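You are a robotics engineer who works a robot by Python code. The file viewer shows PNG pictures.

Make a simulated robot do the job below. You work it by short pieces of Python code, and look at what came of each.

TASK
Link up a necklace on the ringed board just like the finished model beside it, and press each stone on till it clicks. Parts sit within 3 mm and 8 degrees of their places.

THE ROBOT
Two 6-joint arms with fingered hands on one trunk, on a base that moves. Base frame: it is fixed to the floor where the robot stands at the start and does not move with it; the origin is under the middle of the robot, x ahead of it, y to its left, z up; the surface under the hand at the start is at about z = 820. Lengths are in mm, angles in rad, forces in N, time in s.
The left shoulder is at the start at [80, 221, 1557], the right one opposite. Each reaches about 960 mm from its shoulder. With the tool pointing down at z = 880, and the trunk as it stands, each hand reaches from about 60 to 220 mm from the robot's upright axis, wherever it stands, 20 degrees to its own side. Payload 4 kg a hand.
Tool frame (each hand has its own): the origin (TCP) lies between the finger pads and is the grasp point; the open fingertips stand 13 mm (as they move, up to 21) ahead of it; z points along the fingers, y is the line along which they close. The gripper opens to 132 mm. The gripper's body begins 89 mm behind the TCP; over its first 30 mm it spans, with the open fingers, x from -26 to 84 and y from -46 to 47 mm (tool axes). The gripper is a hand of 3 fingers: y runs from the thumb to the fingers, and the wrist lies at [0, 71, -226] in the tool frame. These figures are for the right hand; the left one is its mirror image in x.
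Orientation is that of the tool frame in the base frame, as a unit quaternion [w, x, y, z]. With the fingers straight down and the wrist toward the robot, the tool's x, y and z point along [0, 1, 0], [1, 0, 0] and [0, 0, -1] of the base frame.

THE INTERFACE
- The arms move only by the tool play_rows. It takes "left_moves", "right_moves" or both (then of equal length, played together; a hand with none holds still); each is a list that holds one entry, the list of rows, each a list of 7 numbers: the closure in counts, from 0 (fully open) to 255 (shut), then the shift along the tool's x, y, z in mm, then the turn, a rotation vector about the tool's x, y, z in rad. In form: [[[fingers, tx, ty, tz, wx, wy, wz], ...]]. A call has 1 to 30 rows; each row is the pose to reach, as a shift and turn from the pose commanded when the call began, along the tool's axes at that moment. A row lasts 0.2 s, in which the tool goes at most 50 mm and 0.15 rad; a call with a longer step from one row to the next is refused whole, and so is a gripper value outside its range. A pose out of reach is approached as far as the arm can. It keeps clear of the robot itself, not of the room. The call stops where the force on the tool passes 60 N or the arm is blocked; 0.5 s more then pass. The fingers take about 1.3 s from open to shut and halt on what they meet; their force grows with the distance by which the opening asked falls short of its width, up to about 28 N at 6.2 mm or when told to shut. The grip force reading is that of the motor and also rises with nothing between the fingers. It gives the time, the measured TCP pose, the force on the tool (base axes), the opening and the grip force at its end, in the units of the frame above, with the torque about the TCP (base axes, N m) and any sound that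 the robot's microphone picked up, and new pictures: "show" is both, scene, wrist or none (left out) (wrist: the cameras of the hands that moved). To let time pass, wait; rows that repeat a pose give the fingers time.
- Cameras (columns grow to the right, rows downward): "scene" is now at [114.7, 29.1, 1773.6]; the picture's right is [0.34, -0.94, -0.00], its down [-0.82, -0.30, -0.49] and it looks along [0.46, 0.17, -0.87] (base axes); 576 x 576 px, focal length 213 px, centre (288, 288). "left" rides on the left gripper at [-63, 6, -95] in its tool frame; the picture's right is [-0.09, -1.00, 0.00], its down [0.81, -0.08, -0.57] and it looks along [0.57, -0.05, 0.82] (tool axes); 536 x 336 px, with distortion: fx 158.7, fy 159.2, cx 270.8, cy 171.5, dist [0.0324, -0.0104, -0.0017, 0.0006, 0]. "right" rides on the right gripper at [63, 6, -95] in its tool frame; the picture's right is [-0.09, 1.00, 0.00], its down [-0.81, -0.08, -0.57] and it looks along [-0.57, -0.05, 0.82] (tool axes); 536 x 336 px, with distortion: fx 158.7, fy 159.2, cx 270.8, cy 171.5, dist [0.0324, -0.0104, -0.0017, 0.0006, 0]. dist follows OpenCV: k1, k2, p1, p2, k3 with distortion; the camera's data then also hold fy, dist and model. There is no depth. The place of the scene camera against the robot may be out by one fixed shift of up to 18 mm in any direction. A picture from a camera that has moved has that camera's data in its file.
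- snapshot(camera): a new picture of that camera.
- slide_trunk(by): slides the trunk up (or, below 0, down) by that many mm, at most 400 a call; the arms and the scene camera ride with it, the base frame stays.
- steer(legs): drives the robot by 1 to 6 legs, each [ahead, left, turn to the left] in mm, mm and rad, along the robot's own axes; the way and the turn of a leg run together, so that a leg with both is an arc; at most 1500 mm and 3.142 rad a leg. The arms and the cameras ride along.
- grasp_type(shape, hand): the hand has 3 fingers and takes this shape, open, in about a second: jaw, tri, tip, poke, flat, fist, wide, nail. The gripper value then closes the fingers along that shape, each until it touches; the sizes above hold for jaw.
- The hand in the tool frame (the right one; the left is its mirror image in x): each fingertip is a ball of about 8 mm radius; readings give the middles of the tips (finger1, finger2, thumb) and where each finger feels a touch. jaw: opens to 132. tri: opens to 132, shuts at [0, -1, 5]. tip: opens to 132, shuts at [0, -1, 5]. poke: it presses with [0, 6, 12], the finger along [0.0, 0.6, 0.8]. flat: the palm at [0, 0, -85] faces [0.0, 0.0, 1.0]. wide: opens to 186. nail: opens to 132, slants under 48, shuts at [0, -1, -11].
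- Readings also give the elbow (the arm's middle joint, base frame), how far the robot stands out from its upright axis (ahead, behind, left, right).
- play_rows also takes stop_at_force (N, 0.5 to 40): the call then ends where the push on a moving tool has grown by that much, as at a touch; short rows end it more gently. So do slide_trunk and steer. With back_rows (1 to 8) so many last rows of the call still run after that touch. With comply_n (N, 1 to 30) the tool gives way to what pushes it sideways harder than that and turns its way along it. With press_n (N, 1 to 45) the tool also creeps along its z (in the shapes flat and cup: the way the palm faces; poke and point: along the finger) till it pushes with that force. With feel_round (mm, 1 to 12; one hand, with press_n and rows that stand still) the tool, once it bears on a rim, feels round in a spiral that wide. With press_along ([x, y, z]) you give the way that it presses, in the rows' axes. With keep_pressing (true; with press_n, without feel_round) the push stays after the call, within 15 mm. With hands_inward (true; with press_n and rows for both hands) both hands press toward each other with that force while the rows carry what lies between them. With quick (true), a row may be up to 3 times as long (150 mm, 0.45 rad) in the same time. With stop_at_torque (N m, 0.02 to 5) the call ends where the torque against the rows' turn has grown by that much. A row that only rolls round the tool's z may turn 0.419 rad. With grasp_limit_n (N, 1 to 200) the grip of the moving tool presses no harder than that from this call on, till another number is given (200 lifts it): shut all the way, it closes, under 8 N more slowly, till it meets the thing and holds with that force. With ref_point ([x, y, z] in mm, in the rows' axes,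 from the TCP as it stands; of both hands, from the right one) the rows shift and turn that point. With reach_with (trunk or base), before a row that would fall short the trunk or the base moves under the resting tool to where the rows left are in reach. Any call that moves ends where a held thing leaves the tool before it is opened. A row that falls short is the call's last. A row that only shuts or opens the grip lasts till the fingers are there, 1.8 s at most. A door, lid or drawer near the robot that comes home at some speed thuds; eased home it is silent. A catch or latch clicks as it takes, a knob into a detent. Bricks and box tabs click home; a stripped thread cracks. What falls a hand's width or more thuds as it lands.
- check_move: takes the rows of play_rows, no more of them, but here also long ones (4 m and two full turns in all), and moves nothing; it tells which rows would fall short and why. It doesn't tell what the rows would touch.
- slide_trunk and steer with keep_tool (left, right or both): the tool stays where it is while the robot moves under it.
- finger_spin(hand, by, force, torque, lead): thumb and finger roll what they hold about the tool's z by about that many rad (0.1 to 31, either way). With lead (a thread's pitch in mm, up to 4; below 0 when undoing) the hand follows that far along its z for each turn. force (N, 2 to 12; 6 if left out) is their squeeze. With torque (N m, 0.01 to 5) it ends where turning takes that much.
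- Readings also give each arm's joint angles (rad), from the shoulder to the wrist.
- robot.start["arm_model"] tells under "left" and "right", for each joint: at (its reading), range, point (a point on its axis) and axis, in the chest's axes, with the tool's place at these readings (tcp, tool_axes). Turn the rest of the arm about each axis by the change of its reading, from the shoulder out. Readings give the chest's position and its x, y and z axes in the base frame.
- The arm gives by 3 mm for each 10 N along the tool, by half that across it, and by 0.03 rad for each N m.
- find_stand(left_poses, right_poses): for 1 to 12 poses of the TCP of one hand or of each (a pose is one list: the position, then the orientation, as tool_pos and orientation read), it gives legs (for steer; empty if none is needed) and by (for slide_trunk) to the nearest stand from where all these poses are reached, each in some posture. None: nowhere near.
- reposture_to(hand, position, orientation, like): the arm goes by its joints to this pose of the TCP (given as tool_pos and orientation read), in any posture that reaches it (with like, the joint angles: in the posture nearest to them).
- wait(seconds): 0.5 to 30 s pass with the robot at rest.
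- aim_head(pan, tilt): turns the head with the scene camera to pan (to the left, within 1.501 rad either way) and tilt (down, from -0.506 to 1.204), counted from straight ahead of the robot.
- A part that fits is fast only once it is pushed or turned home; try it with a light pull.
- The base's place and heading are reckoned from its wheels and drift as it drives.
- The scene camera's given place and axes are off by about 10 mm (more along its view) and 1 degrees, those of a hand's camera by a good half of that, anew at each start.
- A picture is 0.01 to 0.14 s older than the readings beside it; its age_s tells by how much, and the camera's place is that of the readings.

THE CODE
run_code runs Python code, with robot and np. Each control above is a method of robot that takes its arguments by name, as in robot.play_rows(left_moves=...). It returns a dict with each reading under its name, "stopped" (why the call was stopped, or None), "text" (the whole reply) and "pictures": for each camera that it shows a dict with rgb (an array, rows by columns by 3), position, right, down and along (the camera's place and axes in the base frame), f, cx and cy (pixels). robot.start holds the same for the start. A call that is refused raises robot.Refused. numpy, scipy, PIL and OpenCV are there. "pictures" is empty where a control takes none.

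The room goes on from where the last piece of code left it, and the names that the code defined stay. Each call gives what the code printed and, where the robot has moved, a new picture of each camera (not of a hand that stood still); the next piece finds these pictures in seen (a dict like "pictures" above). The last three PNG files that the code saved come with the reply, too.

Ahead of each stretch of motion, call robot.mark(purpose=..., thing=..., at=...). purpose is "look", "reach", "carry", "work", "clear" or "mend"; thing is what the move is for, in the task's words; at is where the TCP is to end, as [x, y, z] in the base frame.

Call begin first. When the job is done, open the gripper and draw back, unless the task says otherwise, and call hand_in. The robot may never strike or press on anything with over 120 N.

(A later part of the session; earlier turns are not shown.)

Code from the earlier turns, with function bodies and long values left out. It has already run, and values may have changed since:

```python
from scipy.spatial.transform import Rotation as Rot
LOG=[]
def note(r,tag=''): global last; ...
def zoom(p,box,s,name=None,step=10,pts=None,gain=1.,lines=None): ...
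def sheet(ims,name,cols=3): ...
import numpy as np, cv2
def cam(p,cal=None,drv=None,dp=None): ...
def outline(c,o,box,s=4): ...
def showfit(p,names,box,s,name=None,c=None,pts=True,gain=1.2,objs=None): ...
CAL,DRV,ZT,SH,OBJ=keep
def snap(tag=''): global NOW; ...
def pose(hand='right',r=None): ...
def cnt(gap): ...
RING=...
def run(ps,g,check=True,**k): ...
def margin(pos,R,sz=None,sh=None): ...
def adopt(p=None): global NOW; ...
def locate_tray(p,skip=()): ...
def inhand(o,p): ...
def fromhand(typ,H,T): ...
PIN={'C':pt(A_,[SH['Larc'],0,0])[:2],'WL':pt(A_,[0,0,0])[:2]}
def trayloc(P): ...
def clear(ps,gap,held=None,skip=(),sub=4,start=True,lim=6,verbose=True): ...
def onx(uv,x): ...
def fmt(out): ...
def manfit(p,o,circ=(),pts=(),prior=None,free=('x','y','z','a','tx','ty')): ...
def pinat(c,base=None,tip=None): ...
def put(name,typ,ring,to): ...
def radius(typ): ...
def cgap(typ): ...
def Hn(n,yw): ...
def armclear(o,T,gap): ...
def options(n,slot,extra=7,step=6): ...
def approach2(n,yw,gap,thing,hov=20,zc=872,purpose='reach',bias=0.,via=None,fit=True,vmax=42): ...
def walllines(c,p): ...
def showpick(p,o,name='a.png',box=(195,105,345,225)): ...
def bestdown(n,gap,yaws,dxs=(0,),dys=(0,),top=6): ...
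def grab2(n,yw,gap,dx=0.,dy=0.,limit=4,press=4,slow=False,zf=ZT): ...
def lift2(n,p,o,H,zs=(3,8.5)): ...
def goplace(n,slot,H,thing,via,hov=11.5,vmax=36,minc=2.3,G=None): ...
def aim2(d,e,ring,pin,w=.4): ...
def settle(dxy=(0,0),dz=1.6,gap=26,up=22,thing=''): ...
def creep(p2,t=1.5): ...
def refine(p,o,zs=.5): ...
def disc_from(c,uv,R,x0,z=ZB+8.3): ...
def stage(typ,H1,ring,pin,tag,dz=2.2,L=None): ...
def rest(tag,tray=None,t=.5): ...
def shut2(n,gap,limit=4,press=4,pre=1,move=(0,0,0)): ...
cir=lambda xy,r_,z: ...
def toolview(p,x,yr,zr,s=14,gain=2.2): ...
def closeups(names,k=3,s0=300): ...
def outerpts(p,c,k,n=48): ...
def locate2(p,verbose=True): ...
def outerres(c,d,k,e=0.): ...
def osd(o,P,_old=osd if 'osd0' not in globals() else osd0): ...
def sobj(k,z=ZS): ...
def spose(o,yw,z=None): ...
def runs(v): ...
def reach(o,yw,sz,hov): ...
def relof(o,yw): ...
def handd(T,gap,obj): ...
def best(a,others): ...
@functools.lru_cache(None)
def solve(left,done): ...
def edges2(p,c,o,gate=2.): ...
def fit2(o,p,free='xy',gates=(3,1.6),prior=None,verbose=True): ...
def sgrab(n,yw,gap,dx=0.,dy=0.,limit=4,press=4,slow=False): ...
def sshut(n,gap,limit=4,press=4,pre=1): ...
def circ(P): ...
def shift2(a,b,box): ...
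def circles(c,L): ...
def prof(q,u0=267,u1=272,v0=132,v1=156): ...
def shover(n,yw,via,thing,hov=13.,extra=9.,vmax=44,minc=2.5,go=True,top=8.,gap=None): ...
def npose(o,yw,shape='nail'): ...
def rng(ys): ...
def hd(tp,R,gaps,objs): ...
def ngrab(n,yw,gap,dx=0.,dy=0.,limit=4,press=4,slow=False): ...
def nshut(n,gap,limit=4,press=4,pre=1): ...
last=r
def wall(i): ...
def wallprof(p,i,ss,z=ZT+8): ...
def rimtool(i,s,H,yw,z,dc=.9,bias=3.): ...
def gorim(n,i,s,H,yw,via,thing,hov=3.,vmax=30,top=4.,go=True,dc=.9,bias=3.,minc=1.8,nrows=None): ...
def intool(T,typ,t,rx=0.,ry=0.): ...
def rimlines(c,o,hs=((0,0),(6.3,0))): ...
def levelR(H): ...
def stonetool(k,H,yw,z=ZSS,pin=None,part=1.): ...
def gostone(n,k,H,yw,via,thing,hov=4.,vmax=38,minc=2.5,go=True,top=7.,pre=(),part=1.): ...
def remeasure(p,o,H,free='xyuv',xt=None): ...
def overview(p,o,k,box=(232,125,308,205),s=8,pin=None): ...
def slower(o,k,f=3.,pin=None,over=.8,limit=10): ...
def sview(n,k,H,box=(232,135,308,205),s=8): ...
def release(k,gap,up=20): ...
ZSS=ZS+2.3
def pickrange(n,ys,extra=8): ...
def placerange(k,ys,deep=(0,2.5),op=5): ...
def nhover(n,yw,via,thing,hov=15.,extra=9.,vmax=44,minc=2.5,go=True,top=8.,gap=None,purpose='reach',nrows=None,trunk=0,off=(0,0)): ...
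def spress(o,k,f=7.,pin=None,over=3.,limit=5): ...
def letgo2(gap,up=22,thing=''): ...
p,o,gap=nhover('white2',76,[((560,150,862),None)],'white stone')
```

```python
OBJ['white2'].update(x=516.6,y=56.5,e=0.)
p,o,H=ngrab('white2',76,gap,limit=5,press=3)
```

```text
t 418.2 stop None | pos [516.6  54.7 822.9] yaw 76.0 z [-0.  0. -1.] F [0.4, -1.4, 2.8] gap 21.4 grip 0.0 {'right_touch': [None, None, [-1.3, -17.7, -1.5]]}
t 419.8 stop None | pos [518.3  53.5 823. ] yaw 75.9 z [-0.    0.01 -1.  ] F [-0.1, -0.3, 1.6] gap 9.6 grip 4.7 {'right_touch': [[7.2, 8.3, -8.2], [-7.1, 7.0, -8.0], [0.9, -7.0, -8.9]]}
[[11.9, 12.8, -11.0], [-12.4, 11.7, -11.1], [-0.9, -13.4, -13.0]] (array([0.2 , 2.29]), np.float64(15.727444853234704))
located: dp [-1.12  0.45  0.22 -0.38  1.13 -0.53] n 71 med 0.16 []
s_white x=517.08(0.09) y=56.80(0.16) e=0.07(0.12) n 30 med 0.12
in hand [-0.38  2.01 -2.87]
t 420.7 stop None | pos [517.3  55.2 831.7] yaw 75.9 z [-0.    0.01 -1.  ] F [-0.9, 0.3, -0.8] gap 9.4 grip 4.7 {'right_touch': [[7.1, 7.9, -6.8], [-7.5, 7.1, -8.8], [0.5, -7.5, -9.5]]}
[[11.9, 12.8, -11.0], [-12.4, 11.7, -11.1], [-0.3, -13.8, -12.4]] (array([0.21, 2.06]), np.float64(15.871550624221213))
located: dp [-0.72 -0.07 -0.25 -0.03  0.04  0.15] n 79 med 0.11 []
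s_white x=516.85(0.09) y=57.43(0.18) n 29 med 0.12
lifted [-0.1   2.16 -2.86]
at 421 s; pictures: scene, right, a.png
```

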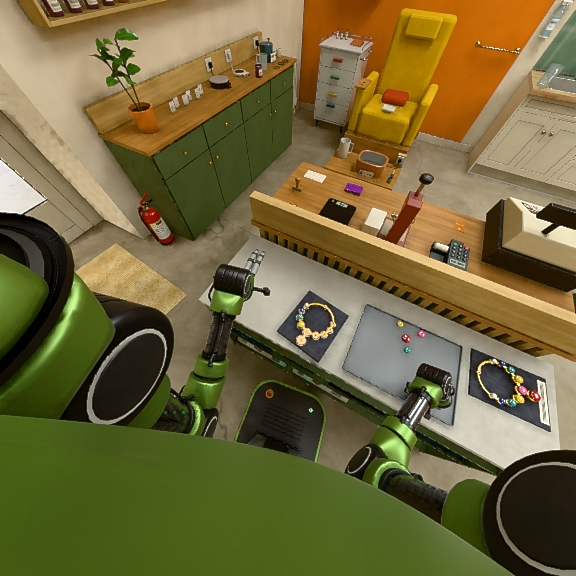

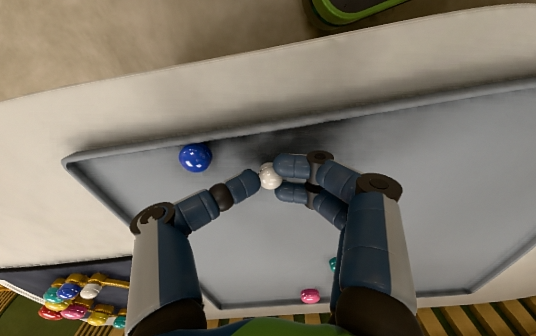

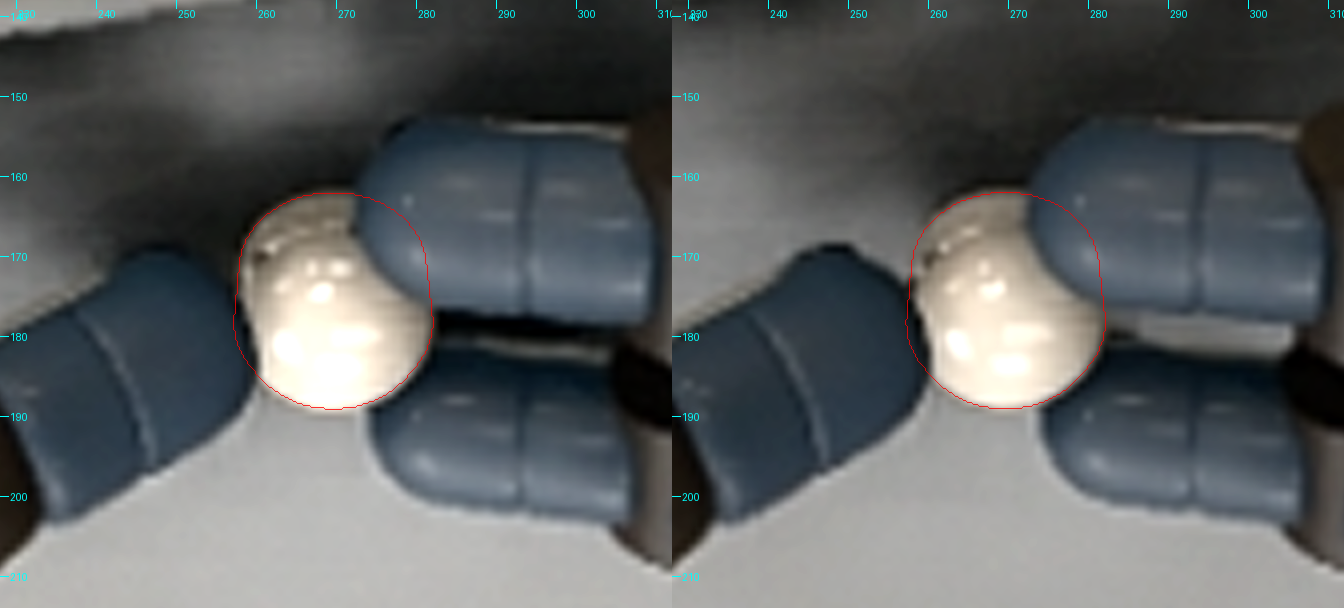

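```python
H=(np.array([0,2.1,-2.7]),H[1])
p,o=gostone('white2','WR',H,74,[((560,150,834),None),((630,285,845),None),((-12,-26,8),'e')],'white stone',vmax=36,hov=4.5)
o1,h=remeasure(p,o,H,free='xy')
overview(p,o,'WR',box=(238,135,298,200),s=11); print(RING['WR'],PIN['WR'])
```

```text
15 rows {'held-arcB': (4.9, 15.0)} to [694.72 418.8  855.72] 74 (np.float64(9.0), np.float64(122.9), 66)
  seated {'hand-arcB': (4.3, 0.0), 'hand-L2': (4.6, 0.0)} | open {'hand-arcB': (5.1, 0.0)} (np.float64(10.7), np.float64(123.9), 59)
ik err max 0.1 qmin [-0.48 -0.22  0.    1.07 -0.71 -1.87 -1.64] qmax [ 0.47  0.3   0.    1.6  -0.51 -1.28 -0.85] end [-0.48  0.3   0.    1.07 -0.51 -1.85 -0.85]
t 424.6 stop None | pos [694.6 420.  852.3] yaw 74.1 z [-0.  0. -1.] F [-0.3, -0.4, 0.9] gap 9.2 grip 5.1 {'right_touch': [[7.3, 8.3, -7.0], [-7.9, 7.3, -7.7], [-1.0, -6.6, -10.0]]}
located2: dp [-0.58  0.08 -0.44  0.61 -0.57 -0.74] e -0.14 n 163 med 0.13 ['WL', 'BL', 'TL', 'YL', 'P', 'YR', 'TR', 'BR', 'WR']
stone off pin [-0.3   1.44] over tip 0.6 tips [[11.9, 12.8, -11.0], [-12.4, 11.7, -11.1], [0.2, -13.0, -11.8]]
s_white x=695.30(0.11) y=422.02(0.23) e=-0.12(0.13) n 27 med 0.14
in hand [-0.35  1.97 -2.7 ] axis [ 0.    0.01 -1.  ] was [ 0.   2.1 -2.7] [ 0.    0.01 -1.  ]
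[695.8  421.11] [695.3 420.8]
at 425 s; pictures: scene, right, a.png
```

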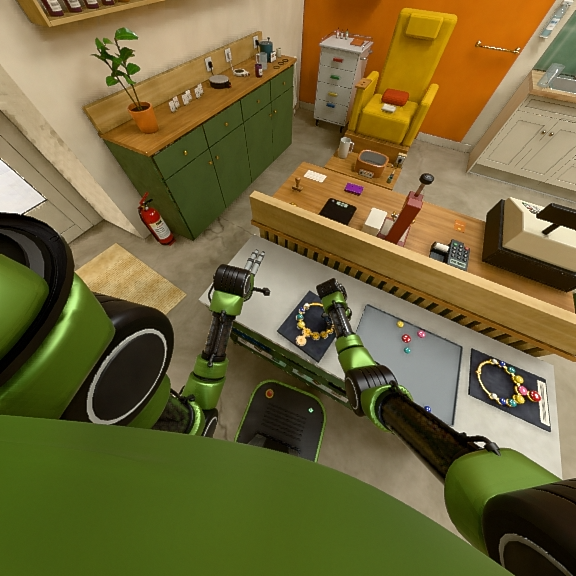

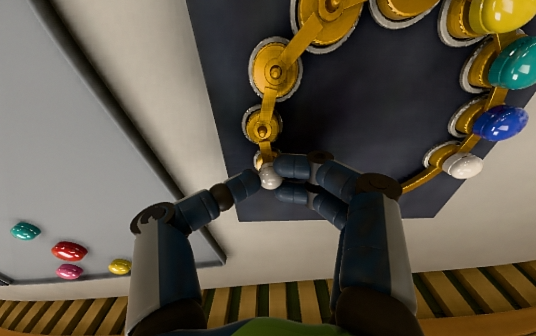

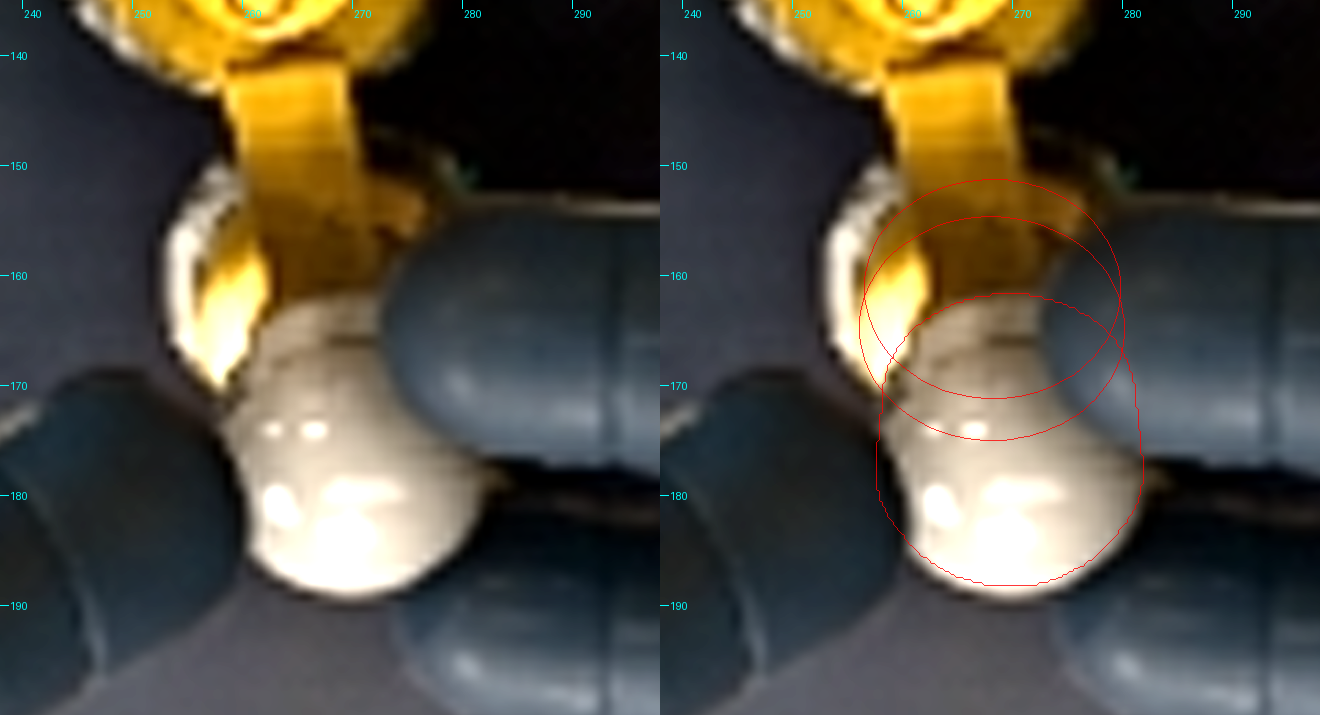

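```python
r=spress(o,'WR',over=4.,pin=(695.3,420.9)); print(r['right_moment'])
p,o=sview('white2','WR',H,box=(238,140,298,200),s=11)
```

```text
t 426.3 stop None | pos [696.5 417.3 846.1] yaw 74.1 z [-0.  0. -1.] F [-1.5, 2.0, 2.5] gap 9.2 grip 4.7 {'right_touch': [[7.3, 8.7, -5.2], [-6.6, 7.2, -7.2], [0.3, -6.9, -9.5]], 'heard': 'snap'}
  >> ['heard: snap']
[0.0, 0.01, 0.02]
located2: dp [-0.16  0.01  0.02  0.31 -0.19 -0.56] e -0.11 n 151 med 0.12 ['WL', 'BL', 'TL', 'YL', 'P', 'YR', 'TR', 'BR', 'WR']
stone off pin [ 0.59 -0.84] over seat -0.7 tips [[11.4, 12.9, -11.7], [-12.4, 11.7, -11.1], [0.2, -13.0, -11.8]]
at 426 s; pictures: scene, right, a.png
```

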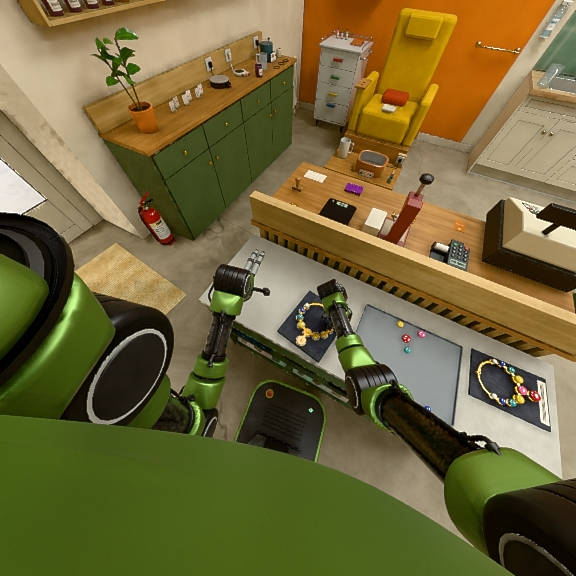

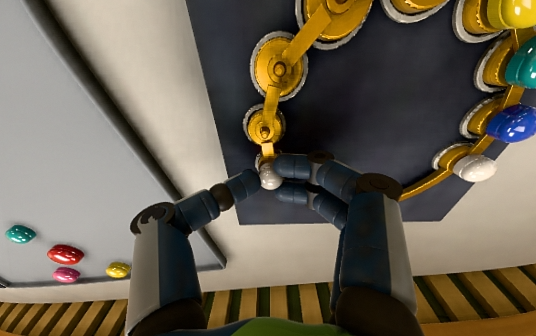

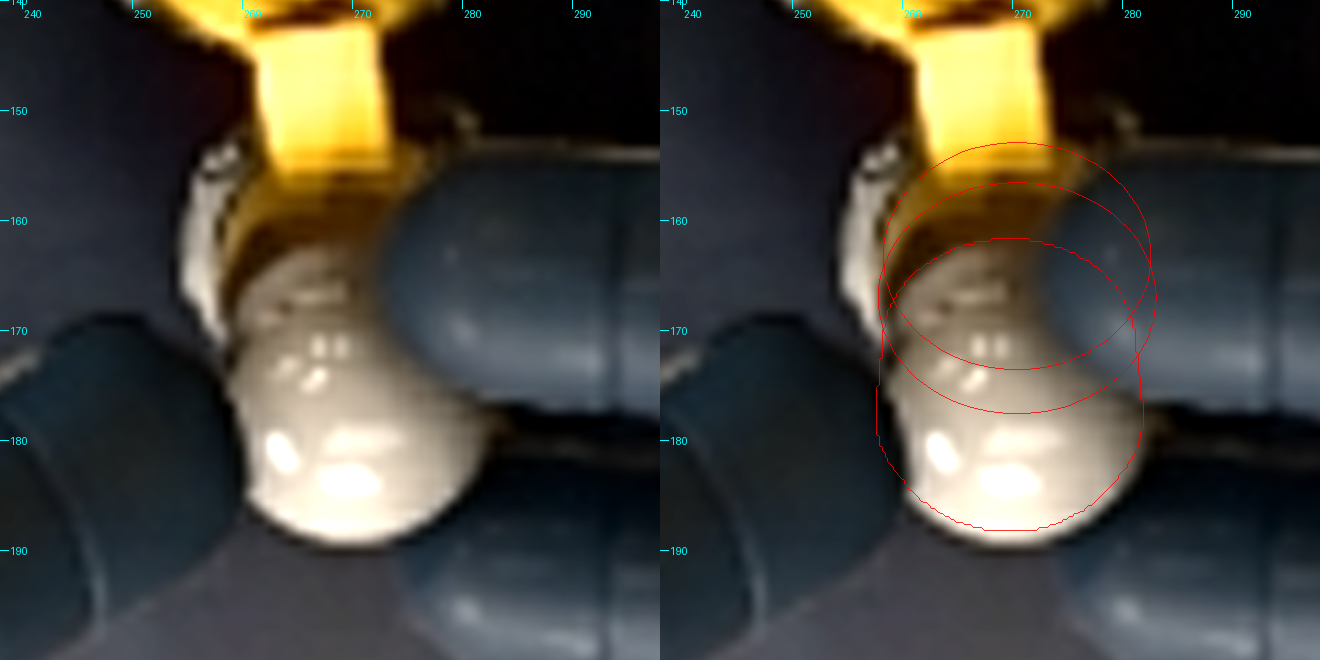

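```python
p,o=release('WR',19,up=22)
yw=6; g,Rg=npose(OBJ['blue2'],yw); yh=Rg[:,1]; s_=np.array([OBJ['blue2']['x'],OBJ['blue2']['y'],0])
start=s_+yh*5.+[0,0,833.3]; print(start,margin(start,Rg),margin(start+[0,0,20],Rg))
print(fmt(clear([(start+[0,0,10],Rg),(start,Rg)],26,start=False,verbose=False)))
ps=nhover('blue2',yw,[((660,330,868),None),((540,80,860),None)],'blue stone',gap=26,hov=20,off=(start-g)[:2],go=False)
```

```text
t 427.7 stop None | pos [696.6 415.4 867.6] yaw 74.0 z [-0.  0. -1.] F [0.0, -0.3, -0.3] gap 19.3 grip 0.0 {}
located2: dp [-0.54  0.46 -1.35  0.56 -0.93 -1.08] e -0.08 n 170 med 0.11 ['WL', 'BL', 'TL', 'YL', 'P', 'YR', 'TR', 'BR', 'WR']
s_white x=695.31(0.37) y=420.99(0.17) z=849.92(0.66) e=-0.09(0.11) n 48 med 0.15
over ZS 2.723040929140325 off ring [-0.49 -0.12]
[494.5   10.15 833.3 ] (np.float64(8.7), np.float64(121.4), 117) (np.float64(5.6), np.float64(119.5), 133)
{'hand-rim': (3.5, 1.0), 'hand-blue2': (2.9, 1.0)}
lean up to 3, at the end 0
14 rows gap 26.0 {} | down {'hand-rim': (-0.9, 1.0), 'hand-blue2': (3.9, 0.8)} to [487.81   9.45 822.51] 6 (np.float64(10.7), np.float64(121.6), 112)
at 428 s; pictures: scene, right, a.png
```

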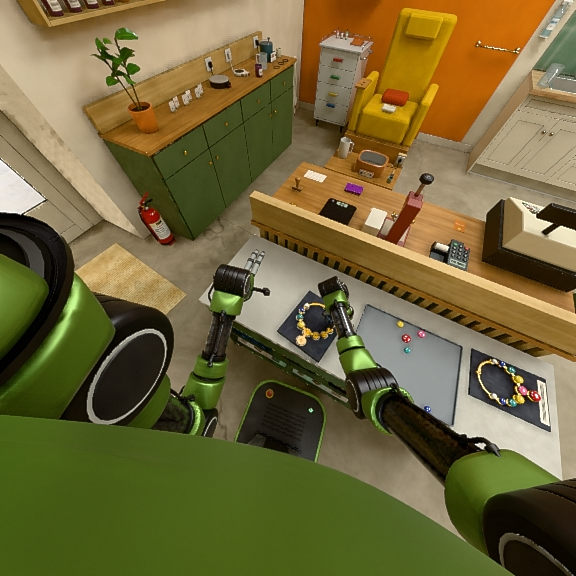

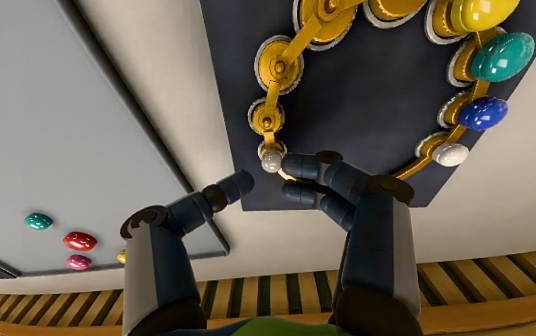

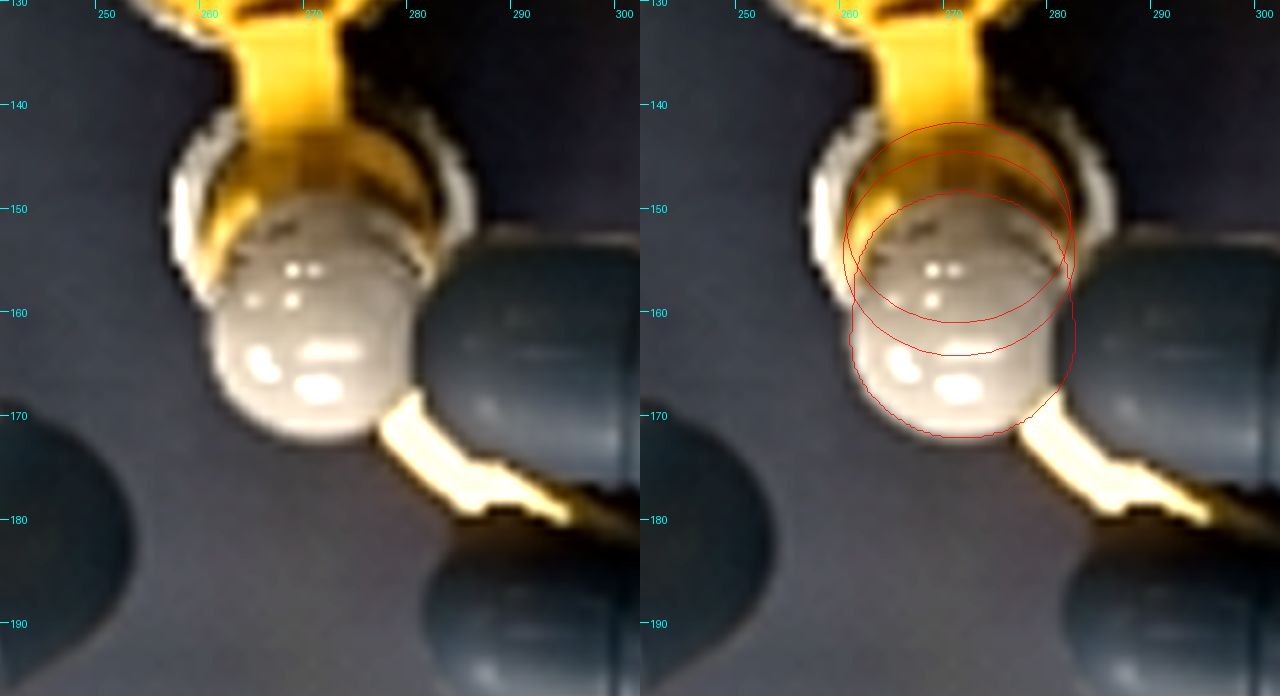

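```python
p,o,gap=nhover('blue2',yw,[((660,330,868),None),((540,80,860),None)],'blue stone',gap=26,hov=19,off=(start-g)[:2])
wallprof(p,2,[-35,-20,45,60]); print(last['right_fingertips'],pose()[0])
```

```text
lean up to 3, at the end 0
14 rows gap 26.0 {} | down {'hand-rim': (-0.9, 1.0), 'hand-blue2': (3.8, 0.8)} to [487.81   9.45 822.51] 6 (np.float64(10.7), np.float64(121.6), 112)
ik err max 0.1 qmin [-0.44 -0.06  0.    1.19 -0.54 -1.96 -0.91] qmax [ 0.73  0.24  0.    1.55 -0.5  -1.88 -0.82] end [ 0.73  0.02  0.    1.4  -0.54 -1.88 -0.9 ]
t 431.7 stop None | pos [494.8   9.9 841.3] yaw 5.9 z [-0.01  0.01 -1.  ] F [-0.1, 0.3, 0.4] gap 25.9 grip 0.0 {}
located: dp [0. 0. 0. 0. 0. 0.] n 0 med 0.00 []
s_blue x=490.45(0.09) y=9.13(0.09) e=-0.11(0.08) n 62 med 0.16
moved 0.9200794584726282 -0.4990765407920623 | off [ 5.92  1.83 18.71]
s -35 at [470. -34.] uv [240. 203.]
  grey [140 139 138 136 135 133 127 119 103 105 130 136 117  97  99 104 108 110 110 111 108 108 105]
  r-b  [ 1  1  2  2  2  1  1  1  1  2  3  5  9 13 16 17 16 14 12  9  6  4  1]
s -20 at [473. -19.] uv [242. 191.]
  grey [134 132 131 130 128 127 114  93  79  77  84  80  71  60  58  57  58  57  46  42  41  40  39]
  r-b  [  1   1   1   1   1   1  -2  -6 -10 -11 -12 -13 -13 -13 -14 -15 -15 -16 -17 -18 -19 -19 -18]
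s 45 at [483.  45.] uv [249. 121.]
  grey [113 111 108 105 102  99  93  84  72  96 130 134 117  86  90  99 108 117 124 129 131 135 141]
  r-b  [ 2  1  1  1  0 -1 -1 -1 -1  0  1  4  9 14 17 18 19 20 21 22 22 22 23]
s 60 at [485.  60.] uv [252.  97.]
  grey [128 126 124 121 119 118 113 106  87 112 142 140 111  89  97 103 114 127 134 140 146 151 159]
  r-b  [ 2  2  1  1  1  0 -1 -1  0  1  2  4  9 14 17 17 18 20 21 21 22 22 23]
  d    [-10  -9  -8  -7  -6  -5  -4  -3  -2  -1   0   1   2   3   4   5   6   7   8   9  10  11  12]
[[11.9, 21.2, -10.5], [-11.9, 20.9, -10.2], [-0.4, -21.8, -12.1]] [494.64  10.78 841.22]
at 432 s; pictures: scene, right, a.png
```

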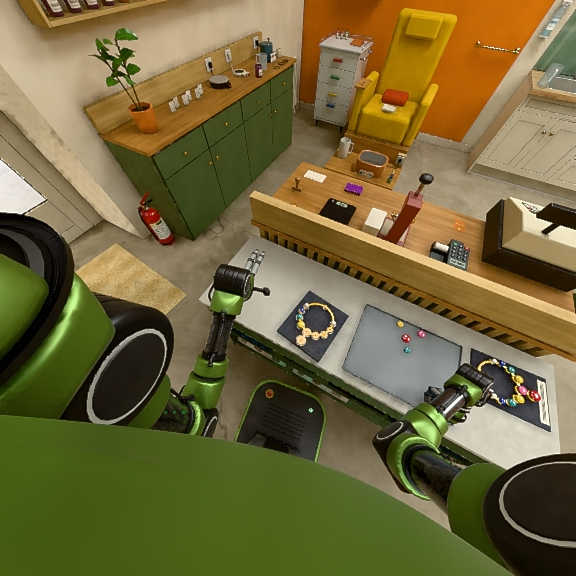

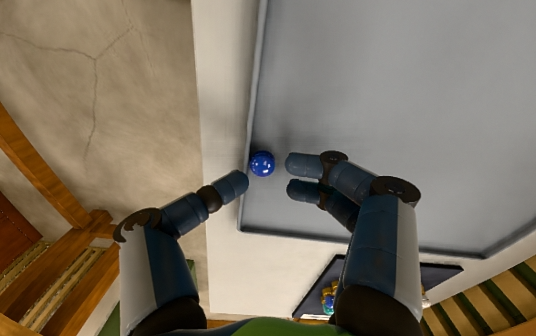

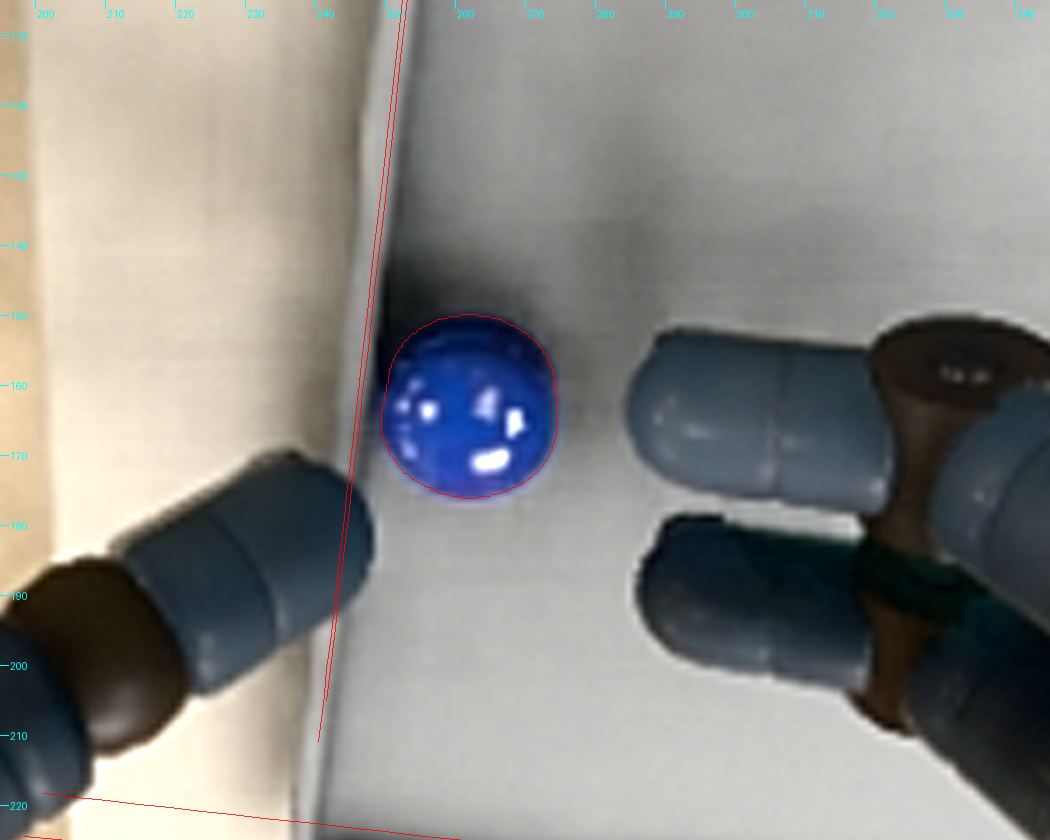

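```python
p0,R0=pose(); s_=np.array([OBJ['blue2']['x'],OBJ['blue2']['y'],0]); q=s_+yh*5.2+[0,0,833.5]; q+=Rg[:,0]*.4
robot.mark(purpose='work',thing='blue stone',at=list(q+yh*29))
ps=[(q+[0,0,4.],Rg),(q+[0,0,.6],Rg)]+[(q+yh*d,Rg) for d in (2.5,7,11.5,16,20.5,25,29)]
r=run(ps,cnt(26),stop_at_force=2.5)
p=snap('blue2 slid'); c=cam(p); p['dp']=np.zeros(6); T=pose(); e_=T[0]-yh*9
o=fit2(dict(OBJ['blue2'],x=e_[0],y=e_[1]),p,free='xye',gates=(5,3,1.6),prior=dict(e=(0,.3))); showpick(p,o); print(inhand(o,p)[0], 'from wall',-trayloc(np.array([o['x'],o['y'],0])))
```

```text
ik err max 0.0 qmin [ 0.67  0.02  0.    1.3  -0.53 -1.87 -0.89] qmax [ 0.73  0.08  0.    1.38 -0.51 -1.85 -0.83] end [ 0.67  0.08  0.    1.3  -0.51 -1.87 -0.83]
t 434.1 stop None | pos [525.1  14.2 833.3] yaw 6.0 z [ 0. -0. -1.] F [-0.4, -0.7, -0.1] gap 26.3 grip 0.2 {}
s_blue x=513.36(0.11) y=12.06(0.09) e=-0.09(0.09) n 59 med 0.13
[ -1.02 -12.01   7.63] from wall 35.19219638197676
at 434 s; pictures: scene, right, a.png
```

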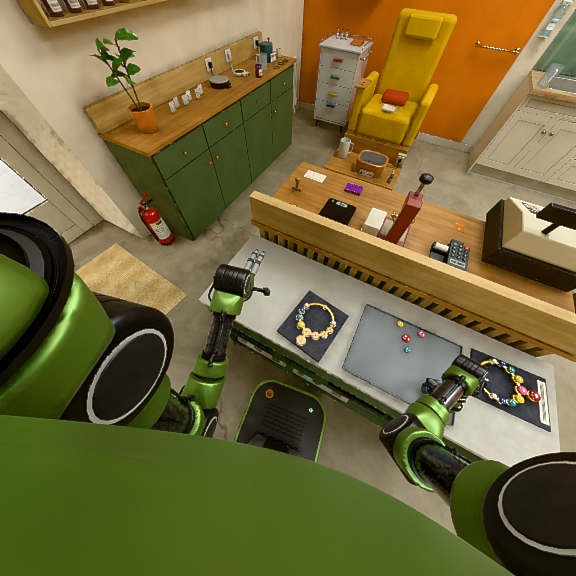

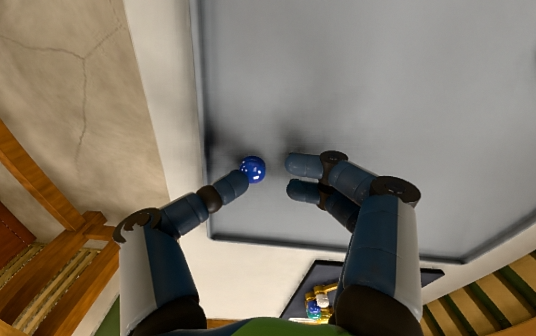

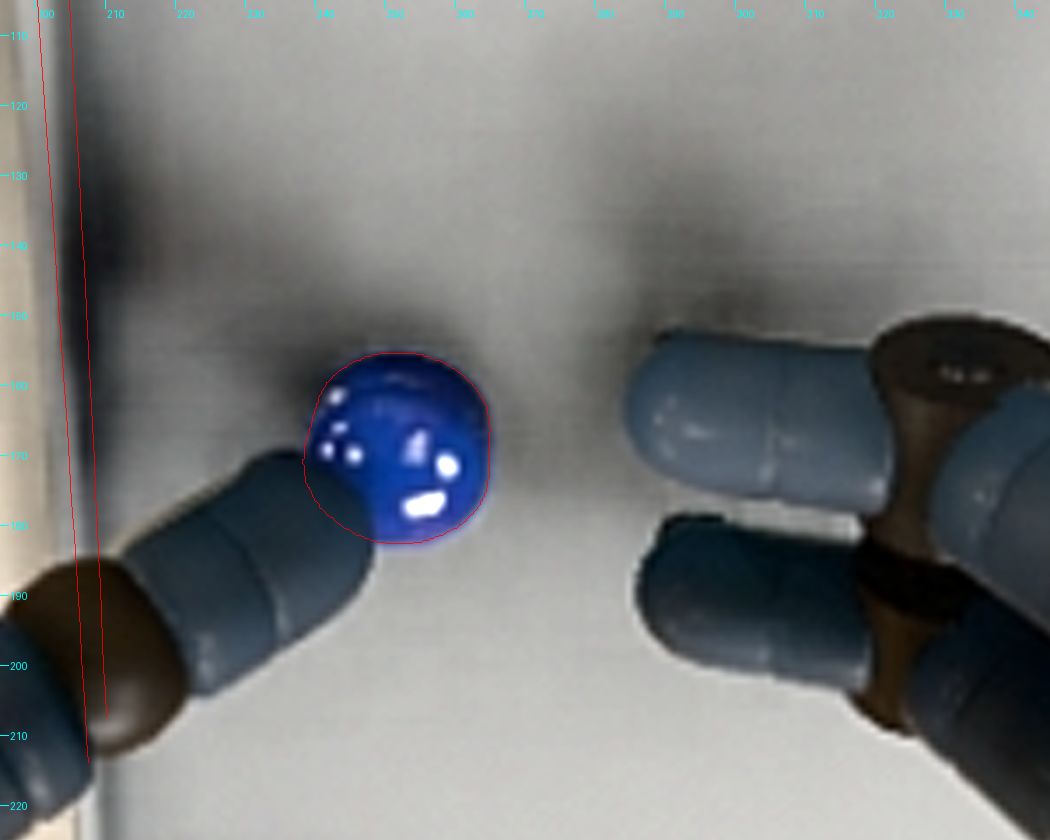

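```python
OBJ['blue2']=o; g,Rg=npose(o,6); g=g+Rg@[-.2,.4,0]; p0,R0=pose(); print(g)
ps=[(np.r_[(p0+(g-p0)*a)[:2],p0[2]+(g[2]+.8-p0[2])*b],Rg) for a,b in ((.35,0),(.8,.08),(1,.35),(1,.75),(1,1))]
print(fmt(clear(ps[2:],22.5,start=False,verbose=False)))
robot.mark(purpose='reach',thing='blue stone',at=list(g))
r=run(ps,[cnt(26),cnt(22.5)]+[cnt(22.5)]*3,check=False)
if r['right_tool_pos'][2]<g[2]+3 and r['right_force'][2]<7: p,o,H=nshut('blue2',22.5,limit=5,press=3)
else: p=snap('blocked'); p['dp']=np.zeros(6); showpick(p,o)
```

```text
[512.06  11.73 822.51]
{'hand-rim': (4.0, 2.0), 'hand-blue2': (2.5, 2.0)}
t 435.5 stop None | pos [510.9   9.5 825.1] yaw 6.3 z [ 0.  0. -1.] F [0.5, -0.2, 0.7] gap 21.8 grip 0.0 {}
t 437.0 stop None | pos [512.1  10.6 823.6] yaw 6.3 z [ 0.01  0.   -1.  ] F [0.3, -0.5, 3.6] gap 10.7 grip 4.8 {'right_touch': [[7.1, 9.9, -4.9], [-7.7, 8.0, -7.1], [0.3, -9.0, -8.6]]}
[[12.1, 14.8, -10.5], [-12.8, 11.7, -10.9], [-0.3, -13.8, -12.0]] (array([0.97, 2.64]), np.float64(16.48600666568167))
located: dp [0. 0. 0. 0. 0. 0.] n 0 med 0.00 []
s_blue x=513.82(0.18) y=12.19(0.09) e=0.10(0.12) n 39 med 0.19
in hand [ 0.99  2.1  -2.32]
t 438.0 stop None | pos [511.2  10.5 830.5] yaw 6.3 z [ 0.  0. -1.] F [-0.3, -0.1, -0.7] gap 11.1 grip 5.4 {'right_touch': [[7.8, 9.8, -5.3], [-7.3, 7.0, -6.8], [0.0, -7.7, -9.3]]}
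[[12.1, 14.8, -10.5], [-11.7, 12.3, -11.6], [-0.3, -13.8, -12.0]] (array([1.36, 2.47]), np.float64(16.351470596300214))
located: dp [0. 0. 0. 0. 0. 0.] n 0 med 0.00 []
s_blue x=512.98(0.13) y=12.39(0.10) n 42 med 0.26
lifted [ 1.66  2.   -2.32]
at 438 s; pictures: scene, right, a.png
```

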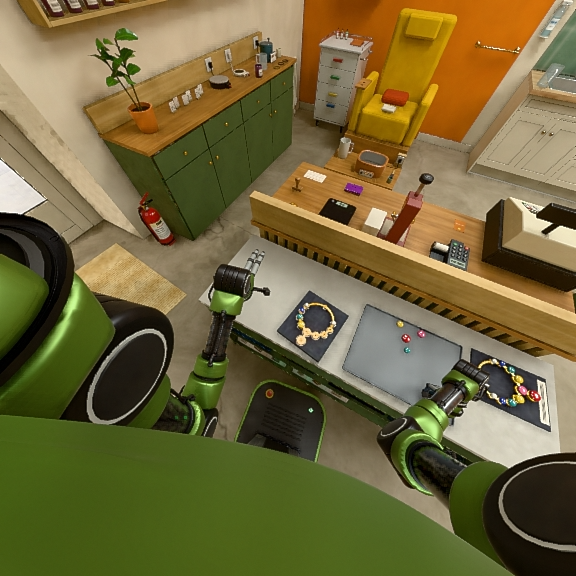

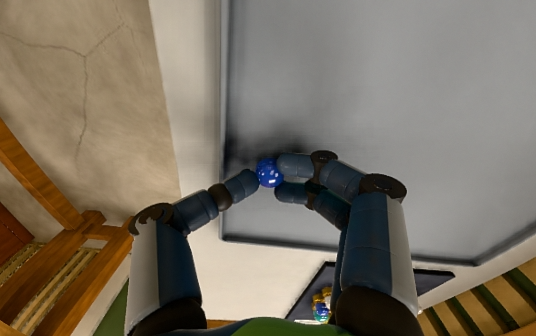

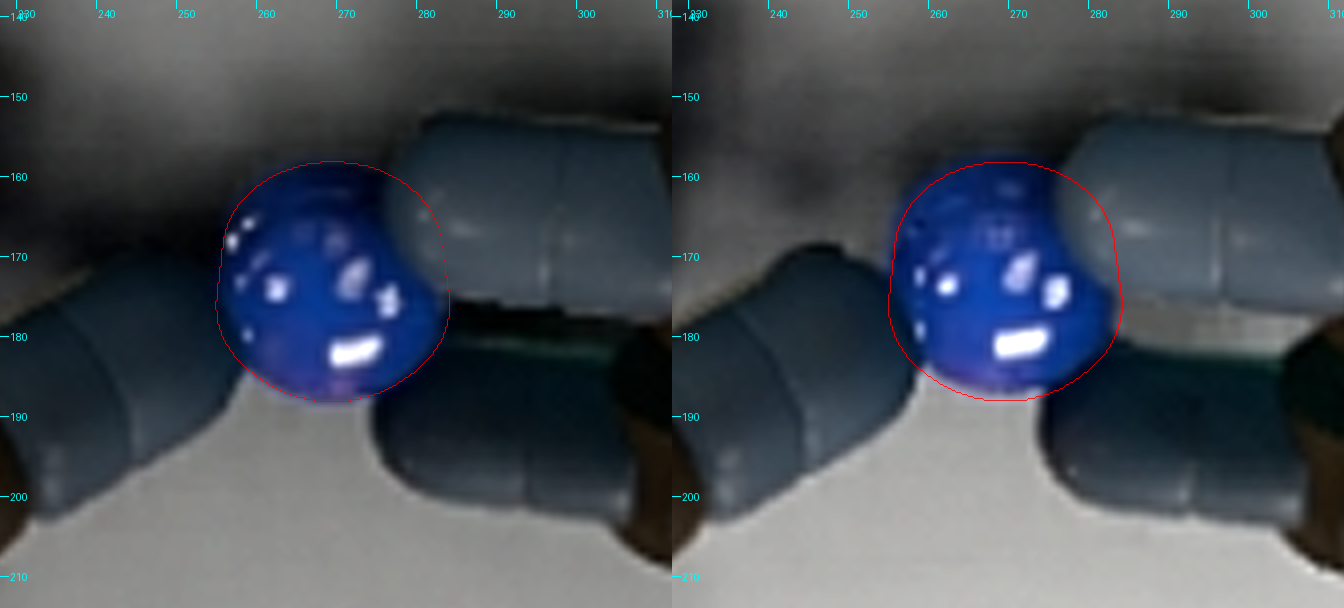

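```python
pL=LOG[-1]; pS=LOG[-2]; c=cam(pL,dp=pL['dp']); box=(244,148,296,198)
o1=fit2(dict(fromhand('s_blue',H,pose()),e=0.),pL,free='xyuve',prior=dict(e=(0.05,.15))); h=inhand(o1,pL); print(h[0],h[1][:,2])
pb1=[q for q in LOG if q['tag']=='blue1 lifted'][-1]
sheet([zoom(pL,box,10,gain=1.7),zoom(pL,box,10,gain=1.7,lines=rimlines(c,o1)+outline(c,o1,box)),zoom(pb1,box,10,gain=1.7)],'a.png')
TT=[last['right_touch']]
for i in range(2):
    r=robot.wait(seconds=.5); TT.append(r['right_touch']); print(r['right_fingertips'],r['right_touch'],r['right_grasp_force'])
last=r; print(np.mean(TT,0)); p=snap('blue2 held'); p['dp']=np.zeros(6); print(shift2(pL,p,(258,160,280,186)))
```

```text
s_blue x=513.05(0.25) y=13.07(0.21) tx=0.16(0.04) ty=-0.05(0.05) e=0.03(0.13) n 41 med 0.18
[ 2.32  2.14 -2.32] [-0.16 -0.06 -0.99]
[[12.1, 14.8, -10.5], [-11.7, 12.3, -11.6], [-0.3, -13.8, -12.0]] [[7.6, 9.5, -5.1], [-6.9, 7.6, -7.0], [-0.1, -8.5, -8.9]] 5.0
[[12.1, 14.8, -10.5], [-11.5, 11.7, -11.4], [-0.3, -13.8, -12.0]] [[8.7, 10.1, -5.6], [-6.5, 7.0, -6.6], [1.0, -7.9, -8.8]] 5.0
[[ 8.03  9.8  -5.33]
 [-6.9   7.2  -6.8 ]
 [ 0.3  -8.03 -9.  ]]
[-0.17 -0.19]
at 439 s; pictures: scene, a.png
```

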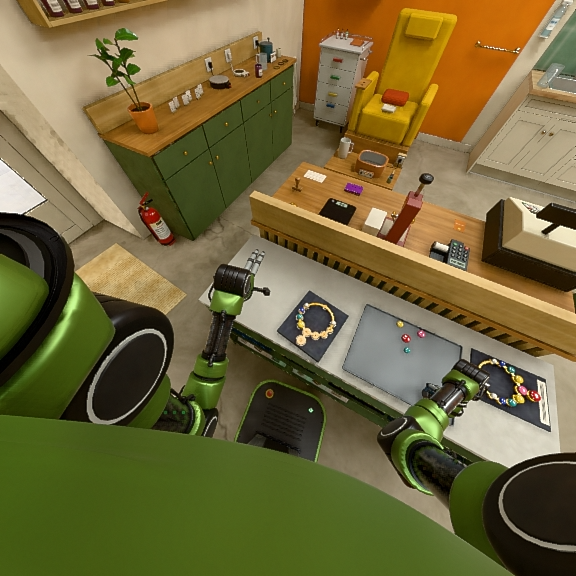

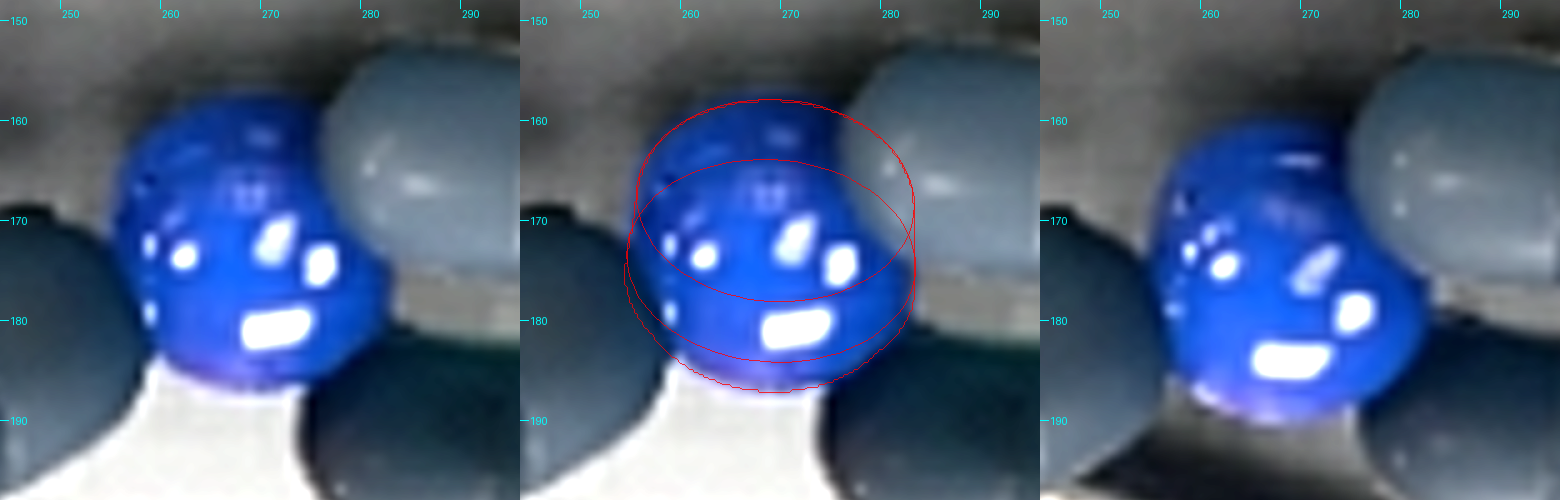

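```python
p0,R0=pose(); robot.mark(purpose='mend',thing='blue stone',at=[p0[0],p0[1],822.5])
q=np.r_[p0[:2],823.3]; q2=q+R0@[1.4,.5,0]-[0,0,1.2]
r=run([(q+[0,0,3.5],R0),(q,R0),(q,R0),((q+q2)/2,R0),(q2,R0)],[255,255,cnt(22),cnt(22),cnt(22)],check=False)
r=run([pose()]*2,cnt(22),check=False,press_n=3)
p=snap('blue2 again'); p['dp']=np.zeros(6); T=pose(); print(T[0])
o=fit2(dict(OBJ['blue2'],x=T[0][0]+1.5,y=T[0][1]+.5),p,free='xye',gates=(4,2.5,1.6),prior=dict(e=(0,.3))); showpick(p,o); print(inhand(o,p)[0],last['right_fingertips'])
```

```text
t 440.9 stop None | pos [511.7  11.9 823.5] yaw 6.3 z [ 0. -0. -1.] F [-1.4, -0.6, 2.9] gap 22.6 grip 0.0 {'right_touch': [None, None, [0.2, -17.6, -1.3]]}
t 441.4 stop None | pos [511.9  12.  823.5] yaw 6.3 z [ 0.  0. -1.] F [-0.9, -0.5, 4.0] gap 22.6 grip 0.1 {'right_touch': [None, None, [1.2, -18.7, -1.6]]}
[511.92  11.83 823.11]
s_blue x=512.87(0.07) y=12.31(0.07) e=0.04(0.07) n 75 med 0.13
[ 0.37  1.   -2.39] [[12.0, 19.0, -10.6], [-11.6, 18.8, -10.4], [0.4, -19.6, -12.1]]
at 441 s; pictures: scene, right, a.png
```

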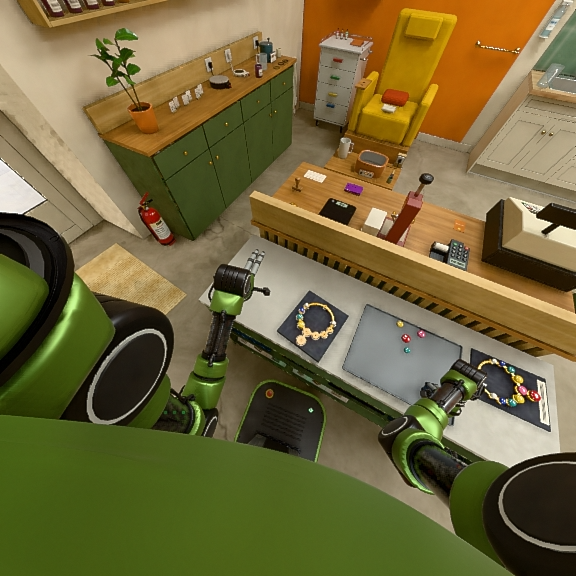

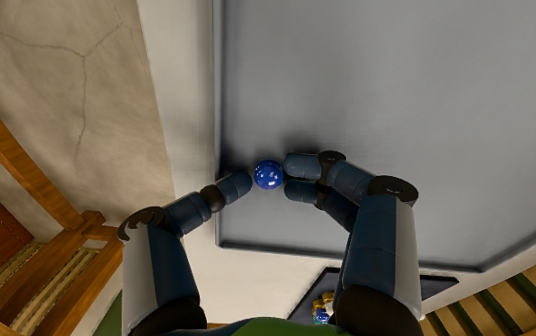

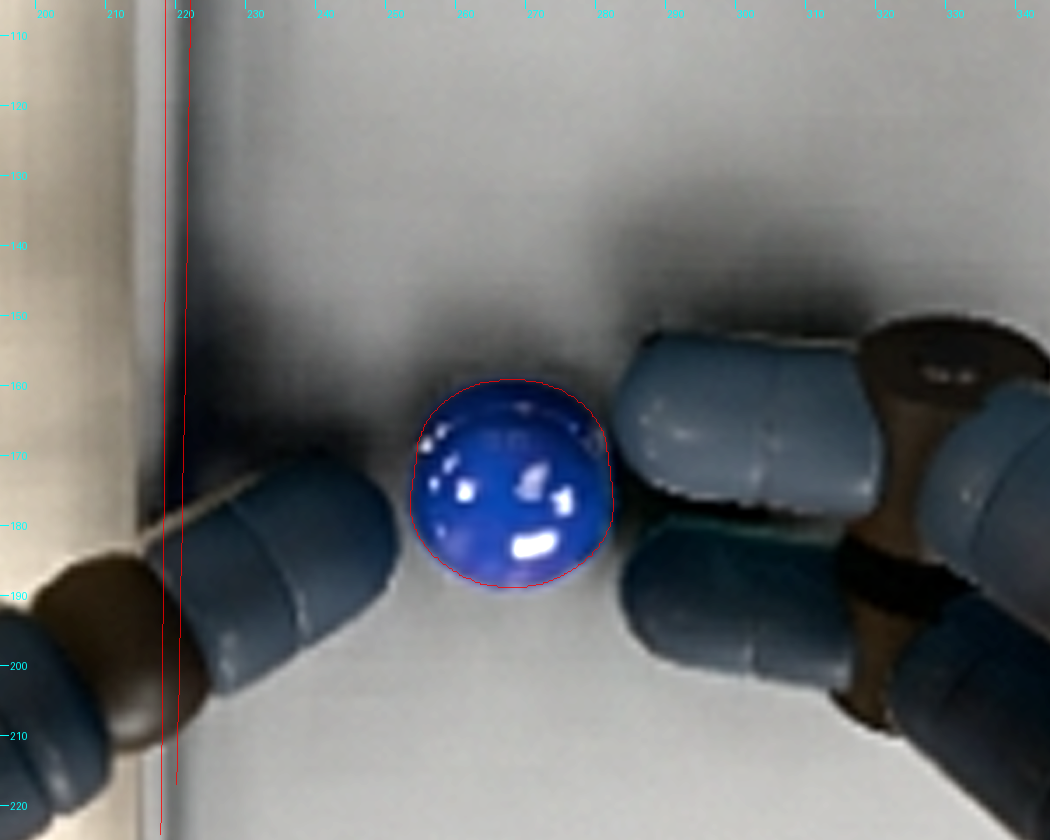

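```python
OBJ['blue2']=o
def nshut(n,gap,limit=5,press=3,pre=1,tilt=0.,dx=0.):
    o=OBJ[n]; p0,R0=pose(); T=(p0+R0@[dx,0,tilt*18],R0@Rot.from_rotvec([tilt,0,0]).as_matrix())
    r=run([T]*(pre+3),[cnt(gap)]*pre+[255]*3,check=False,press_n=press,grasp_limit_n=limit)
    if r['right_grasp_force']<.7*limit: r=run([pose()]*2,255,check=False,press_n=press)
    p=snap(n+' shut'); print(r['right_fingertips'],circ(r['right_fingertips'])); locate_tray(p,[n]); adopt(); T=pose(); q=T[0]+T[1]@[0,cgap(o['typ'])[1],0]
    o=fit2(dict(o,x=q[0],y=q[1]),p,free='xye',prior=dict(e=(-.1,.3))); H=inhand(o,p); print('in hand',H[0],H[1][:,2]); OBJ[n]=o
    p0,R0=pose(); r=run([(p0+[0,0,z],R0) for z in (3,8.5)],255,check=False); print(r['right_fingertips'],circ(r['right_fingertips']))
    p2=snap(n+' lifted'); locate_tray(p2,[n]); adopt(); box=(228,138,312,214); c=cam(p,dp=p['dp'])
    o2=fit2(dict(fromhand(o['typ'],H,pose()),e=o['e']),p2,free='xy'); H2=inhand(o2,p2); print('lifted',H2[0])
    sheet([zoom(p,box,8,gain=1.25,lines=outline(c,o,box)),showfit(p2,[dict(fromhand(o['typ'],H,pose()),e=o['e'])],box,8,pts=False,gain=1.25)],'a.png')
    return p,o,H
p,o,H=nshut('blue2',22,pre=2,tilt=.025,dx=.7)
```

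```text
t 443.0 stop None | pos [511.7  12.2 823.5] yaw 6.5 z [-0.02 -0.   -1.  ] F [0.0, 0.3, 1.4] gap 12.9 grip 5.0 {'right_touch': [[6.8, 9.4, -5.5], [-8.0, 9.3, -6.8], [0.5, -9.6, -9.4]]}
[[12.7, 14.9, -11.1], [-12.4, 13.7, -10.8], [-0.3, -14.8, -11.9]] (array([0.72, 2.45]), np.float64(17.28009917040612))
located: dp [0. 0. 0. 0. 0. 0.] n 0 med 0.00 []
s_blue x=514.33(0.16) y=12.03(0.08) e=0.17(0.10) n 37 med 0.13
in hand [-1.09  2.07 -2.74] [ 0.   -0.03 -1.  ]
t 443.8 stop None | pos [511.4  12.3 830.8] yaw 6.2 z [-0.03 -0.   -1.  ] F [-0.1, -0.7, -0.8] gap 12.8 grip 5.5 {'right_touch': [[6.9, 8.3, -7.0], [-7.7, 8.7, -6.6], [0.1, -8.1, -10.6]]}
[[12.7, 14.9, -11.1], [-12.4, 13.7, -10.8], [-0.3, -14.8, -11.9]] (array([0.72, 2.45]), np.float64(17.28009917040612))
located: dp [0. 0. 0. 0. 0. 0.] n 0 med 0.00 []
s_blue x=513.55(0.15) y=12.49(0.09) n 36 med 0.20
lifted [-0.92  2.07 -2.74]
at 444 s; pictures: scene, right, a.png
```

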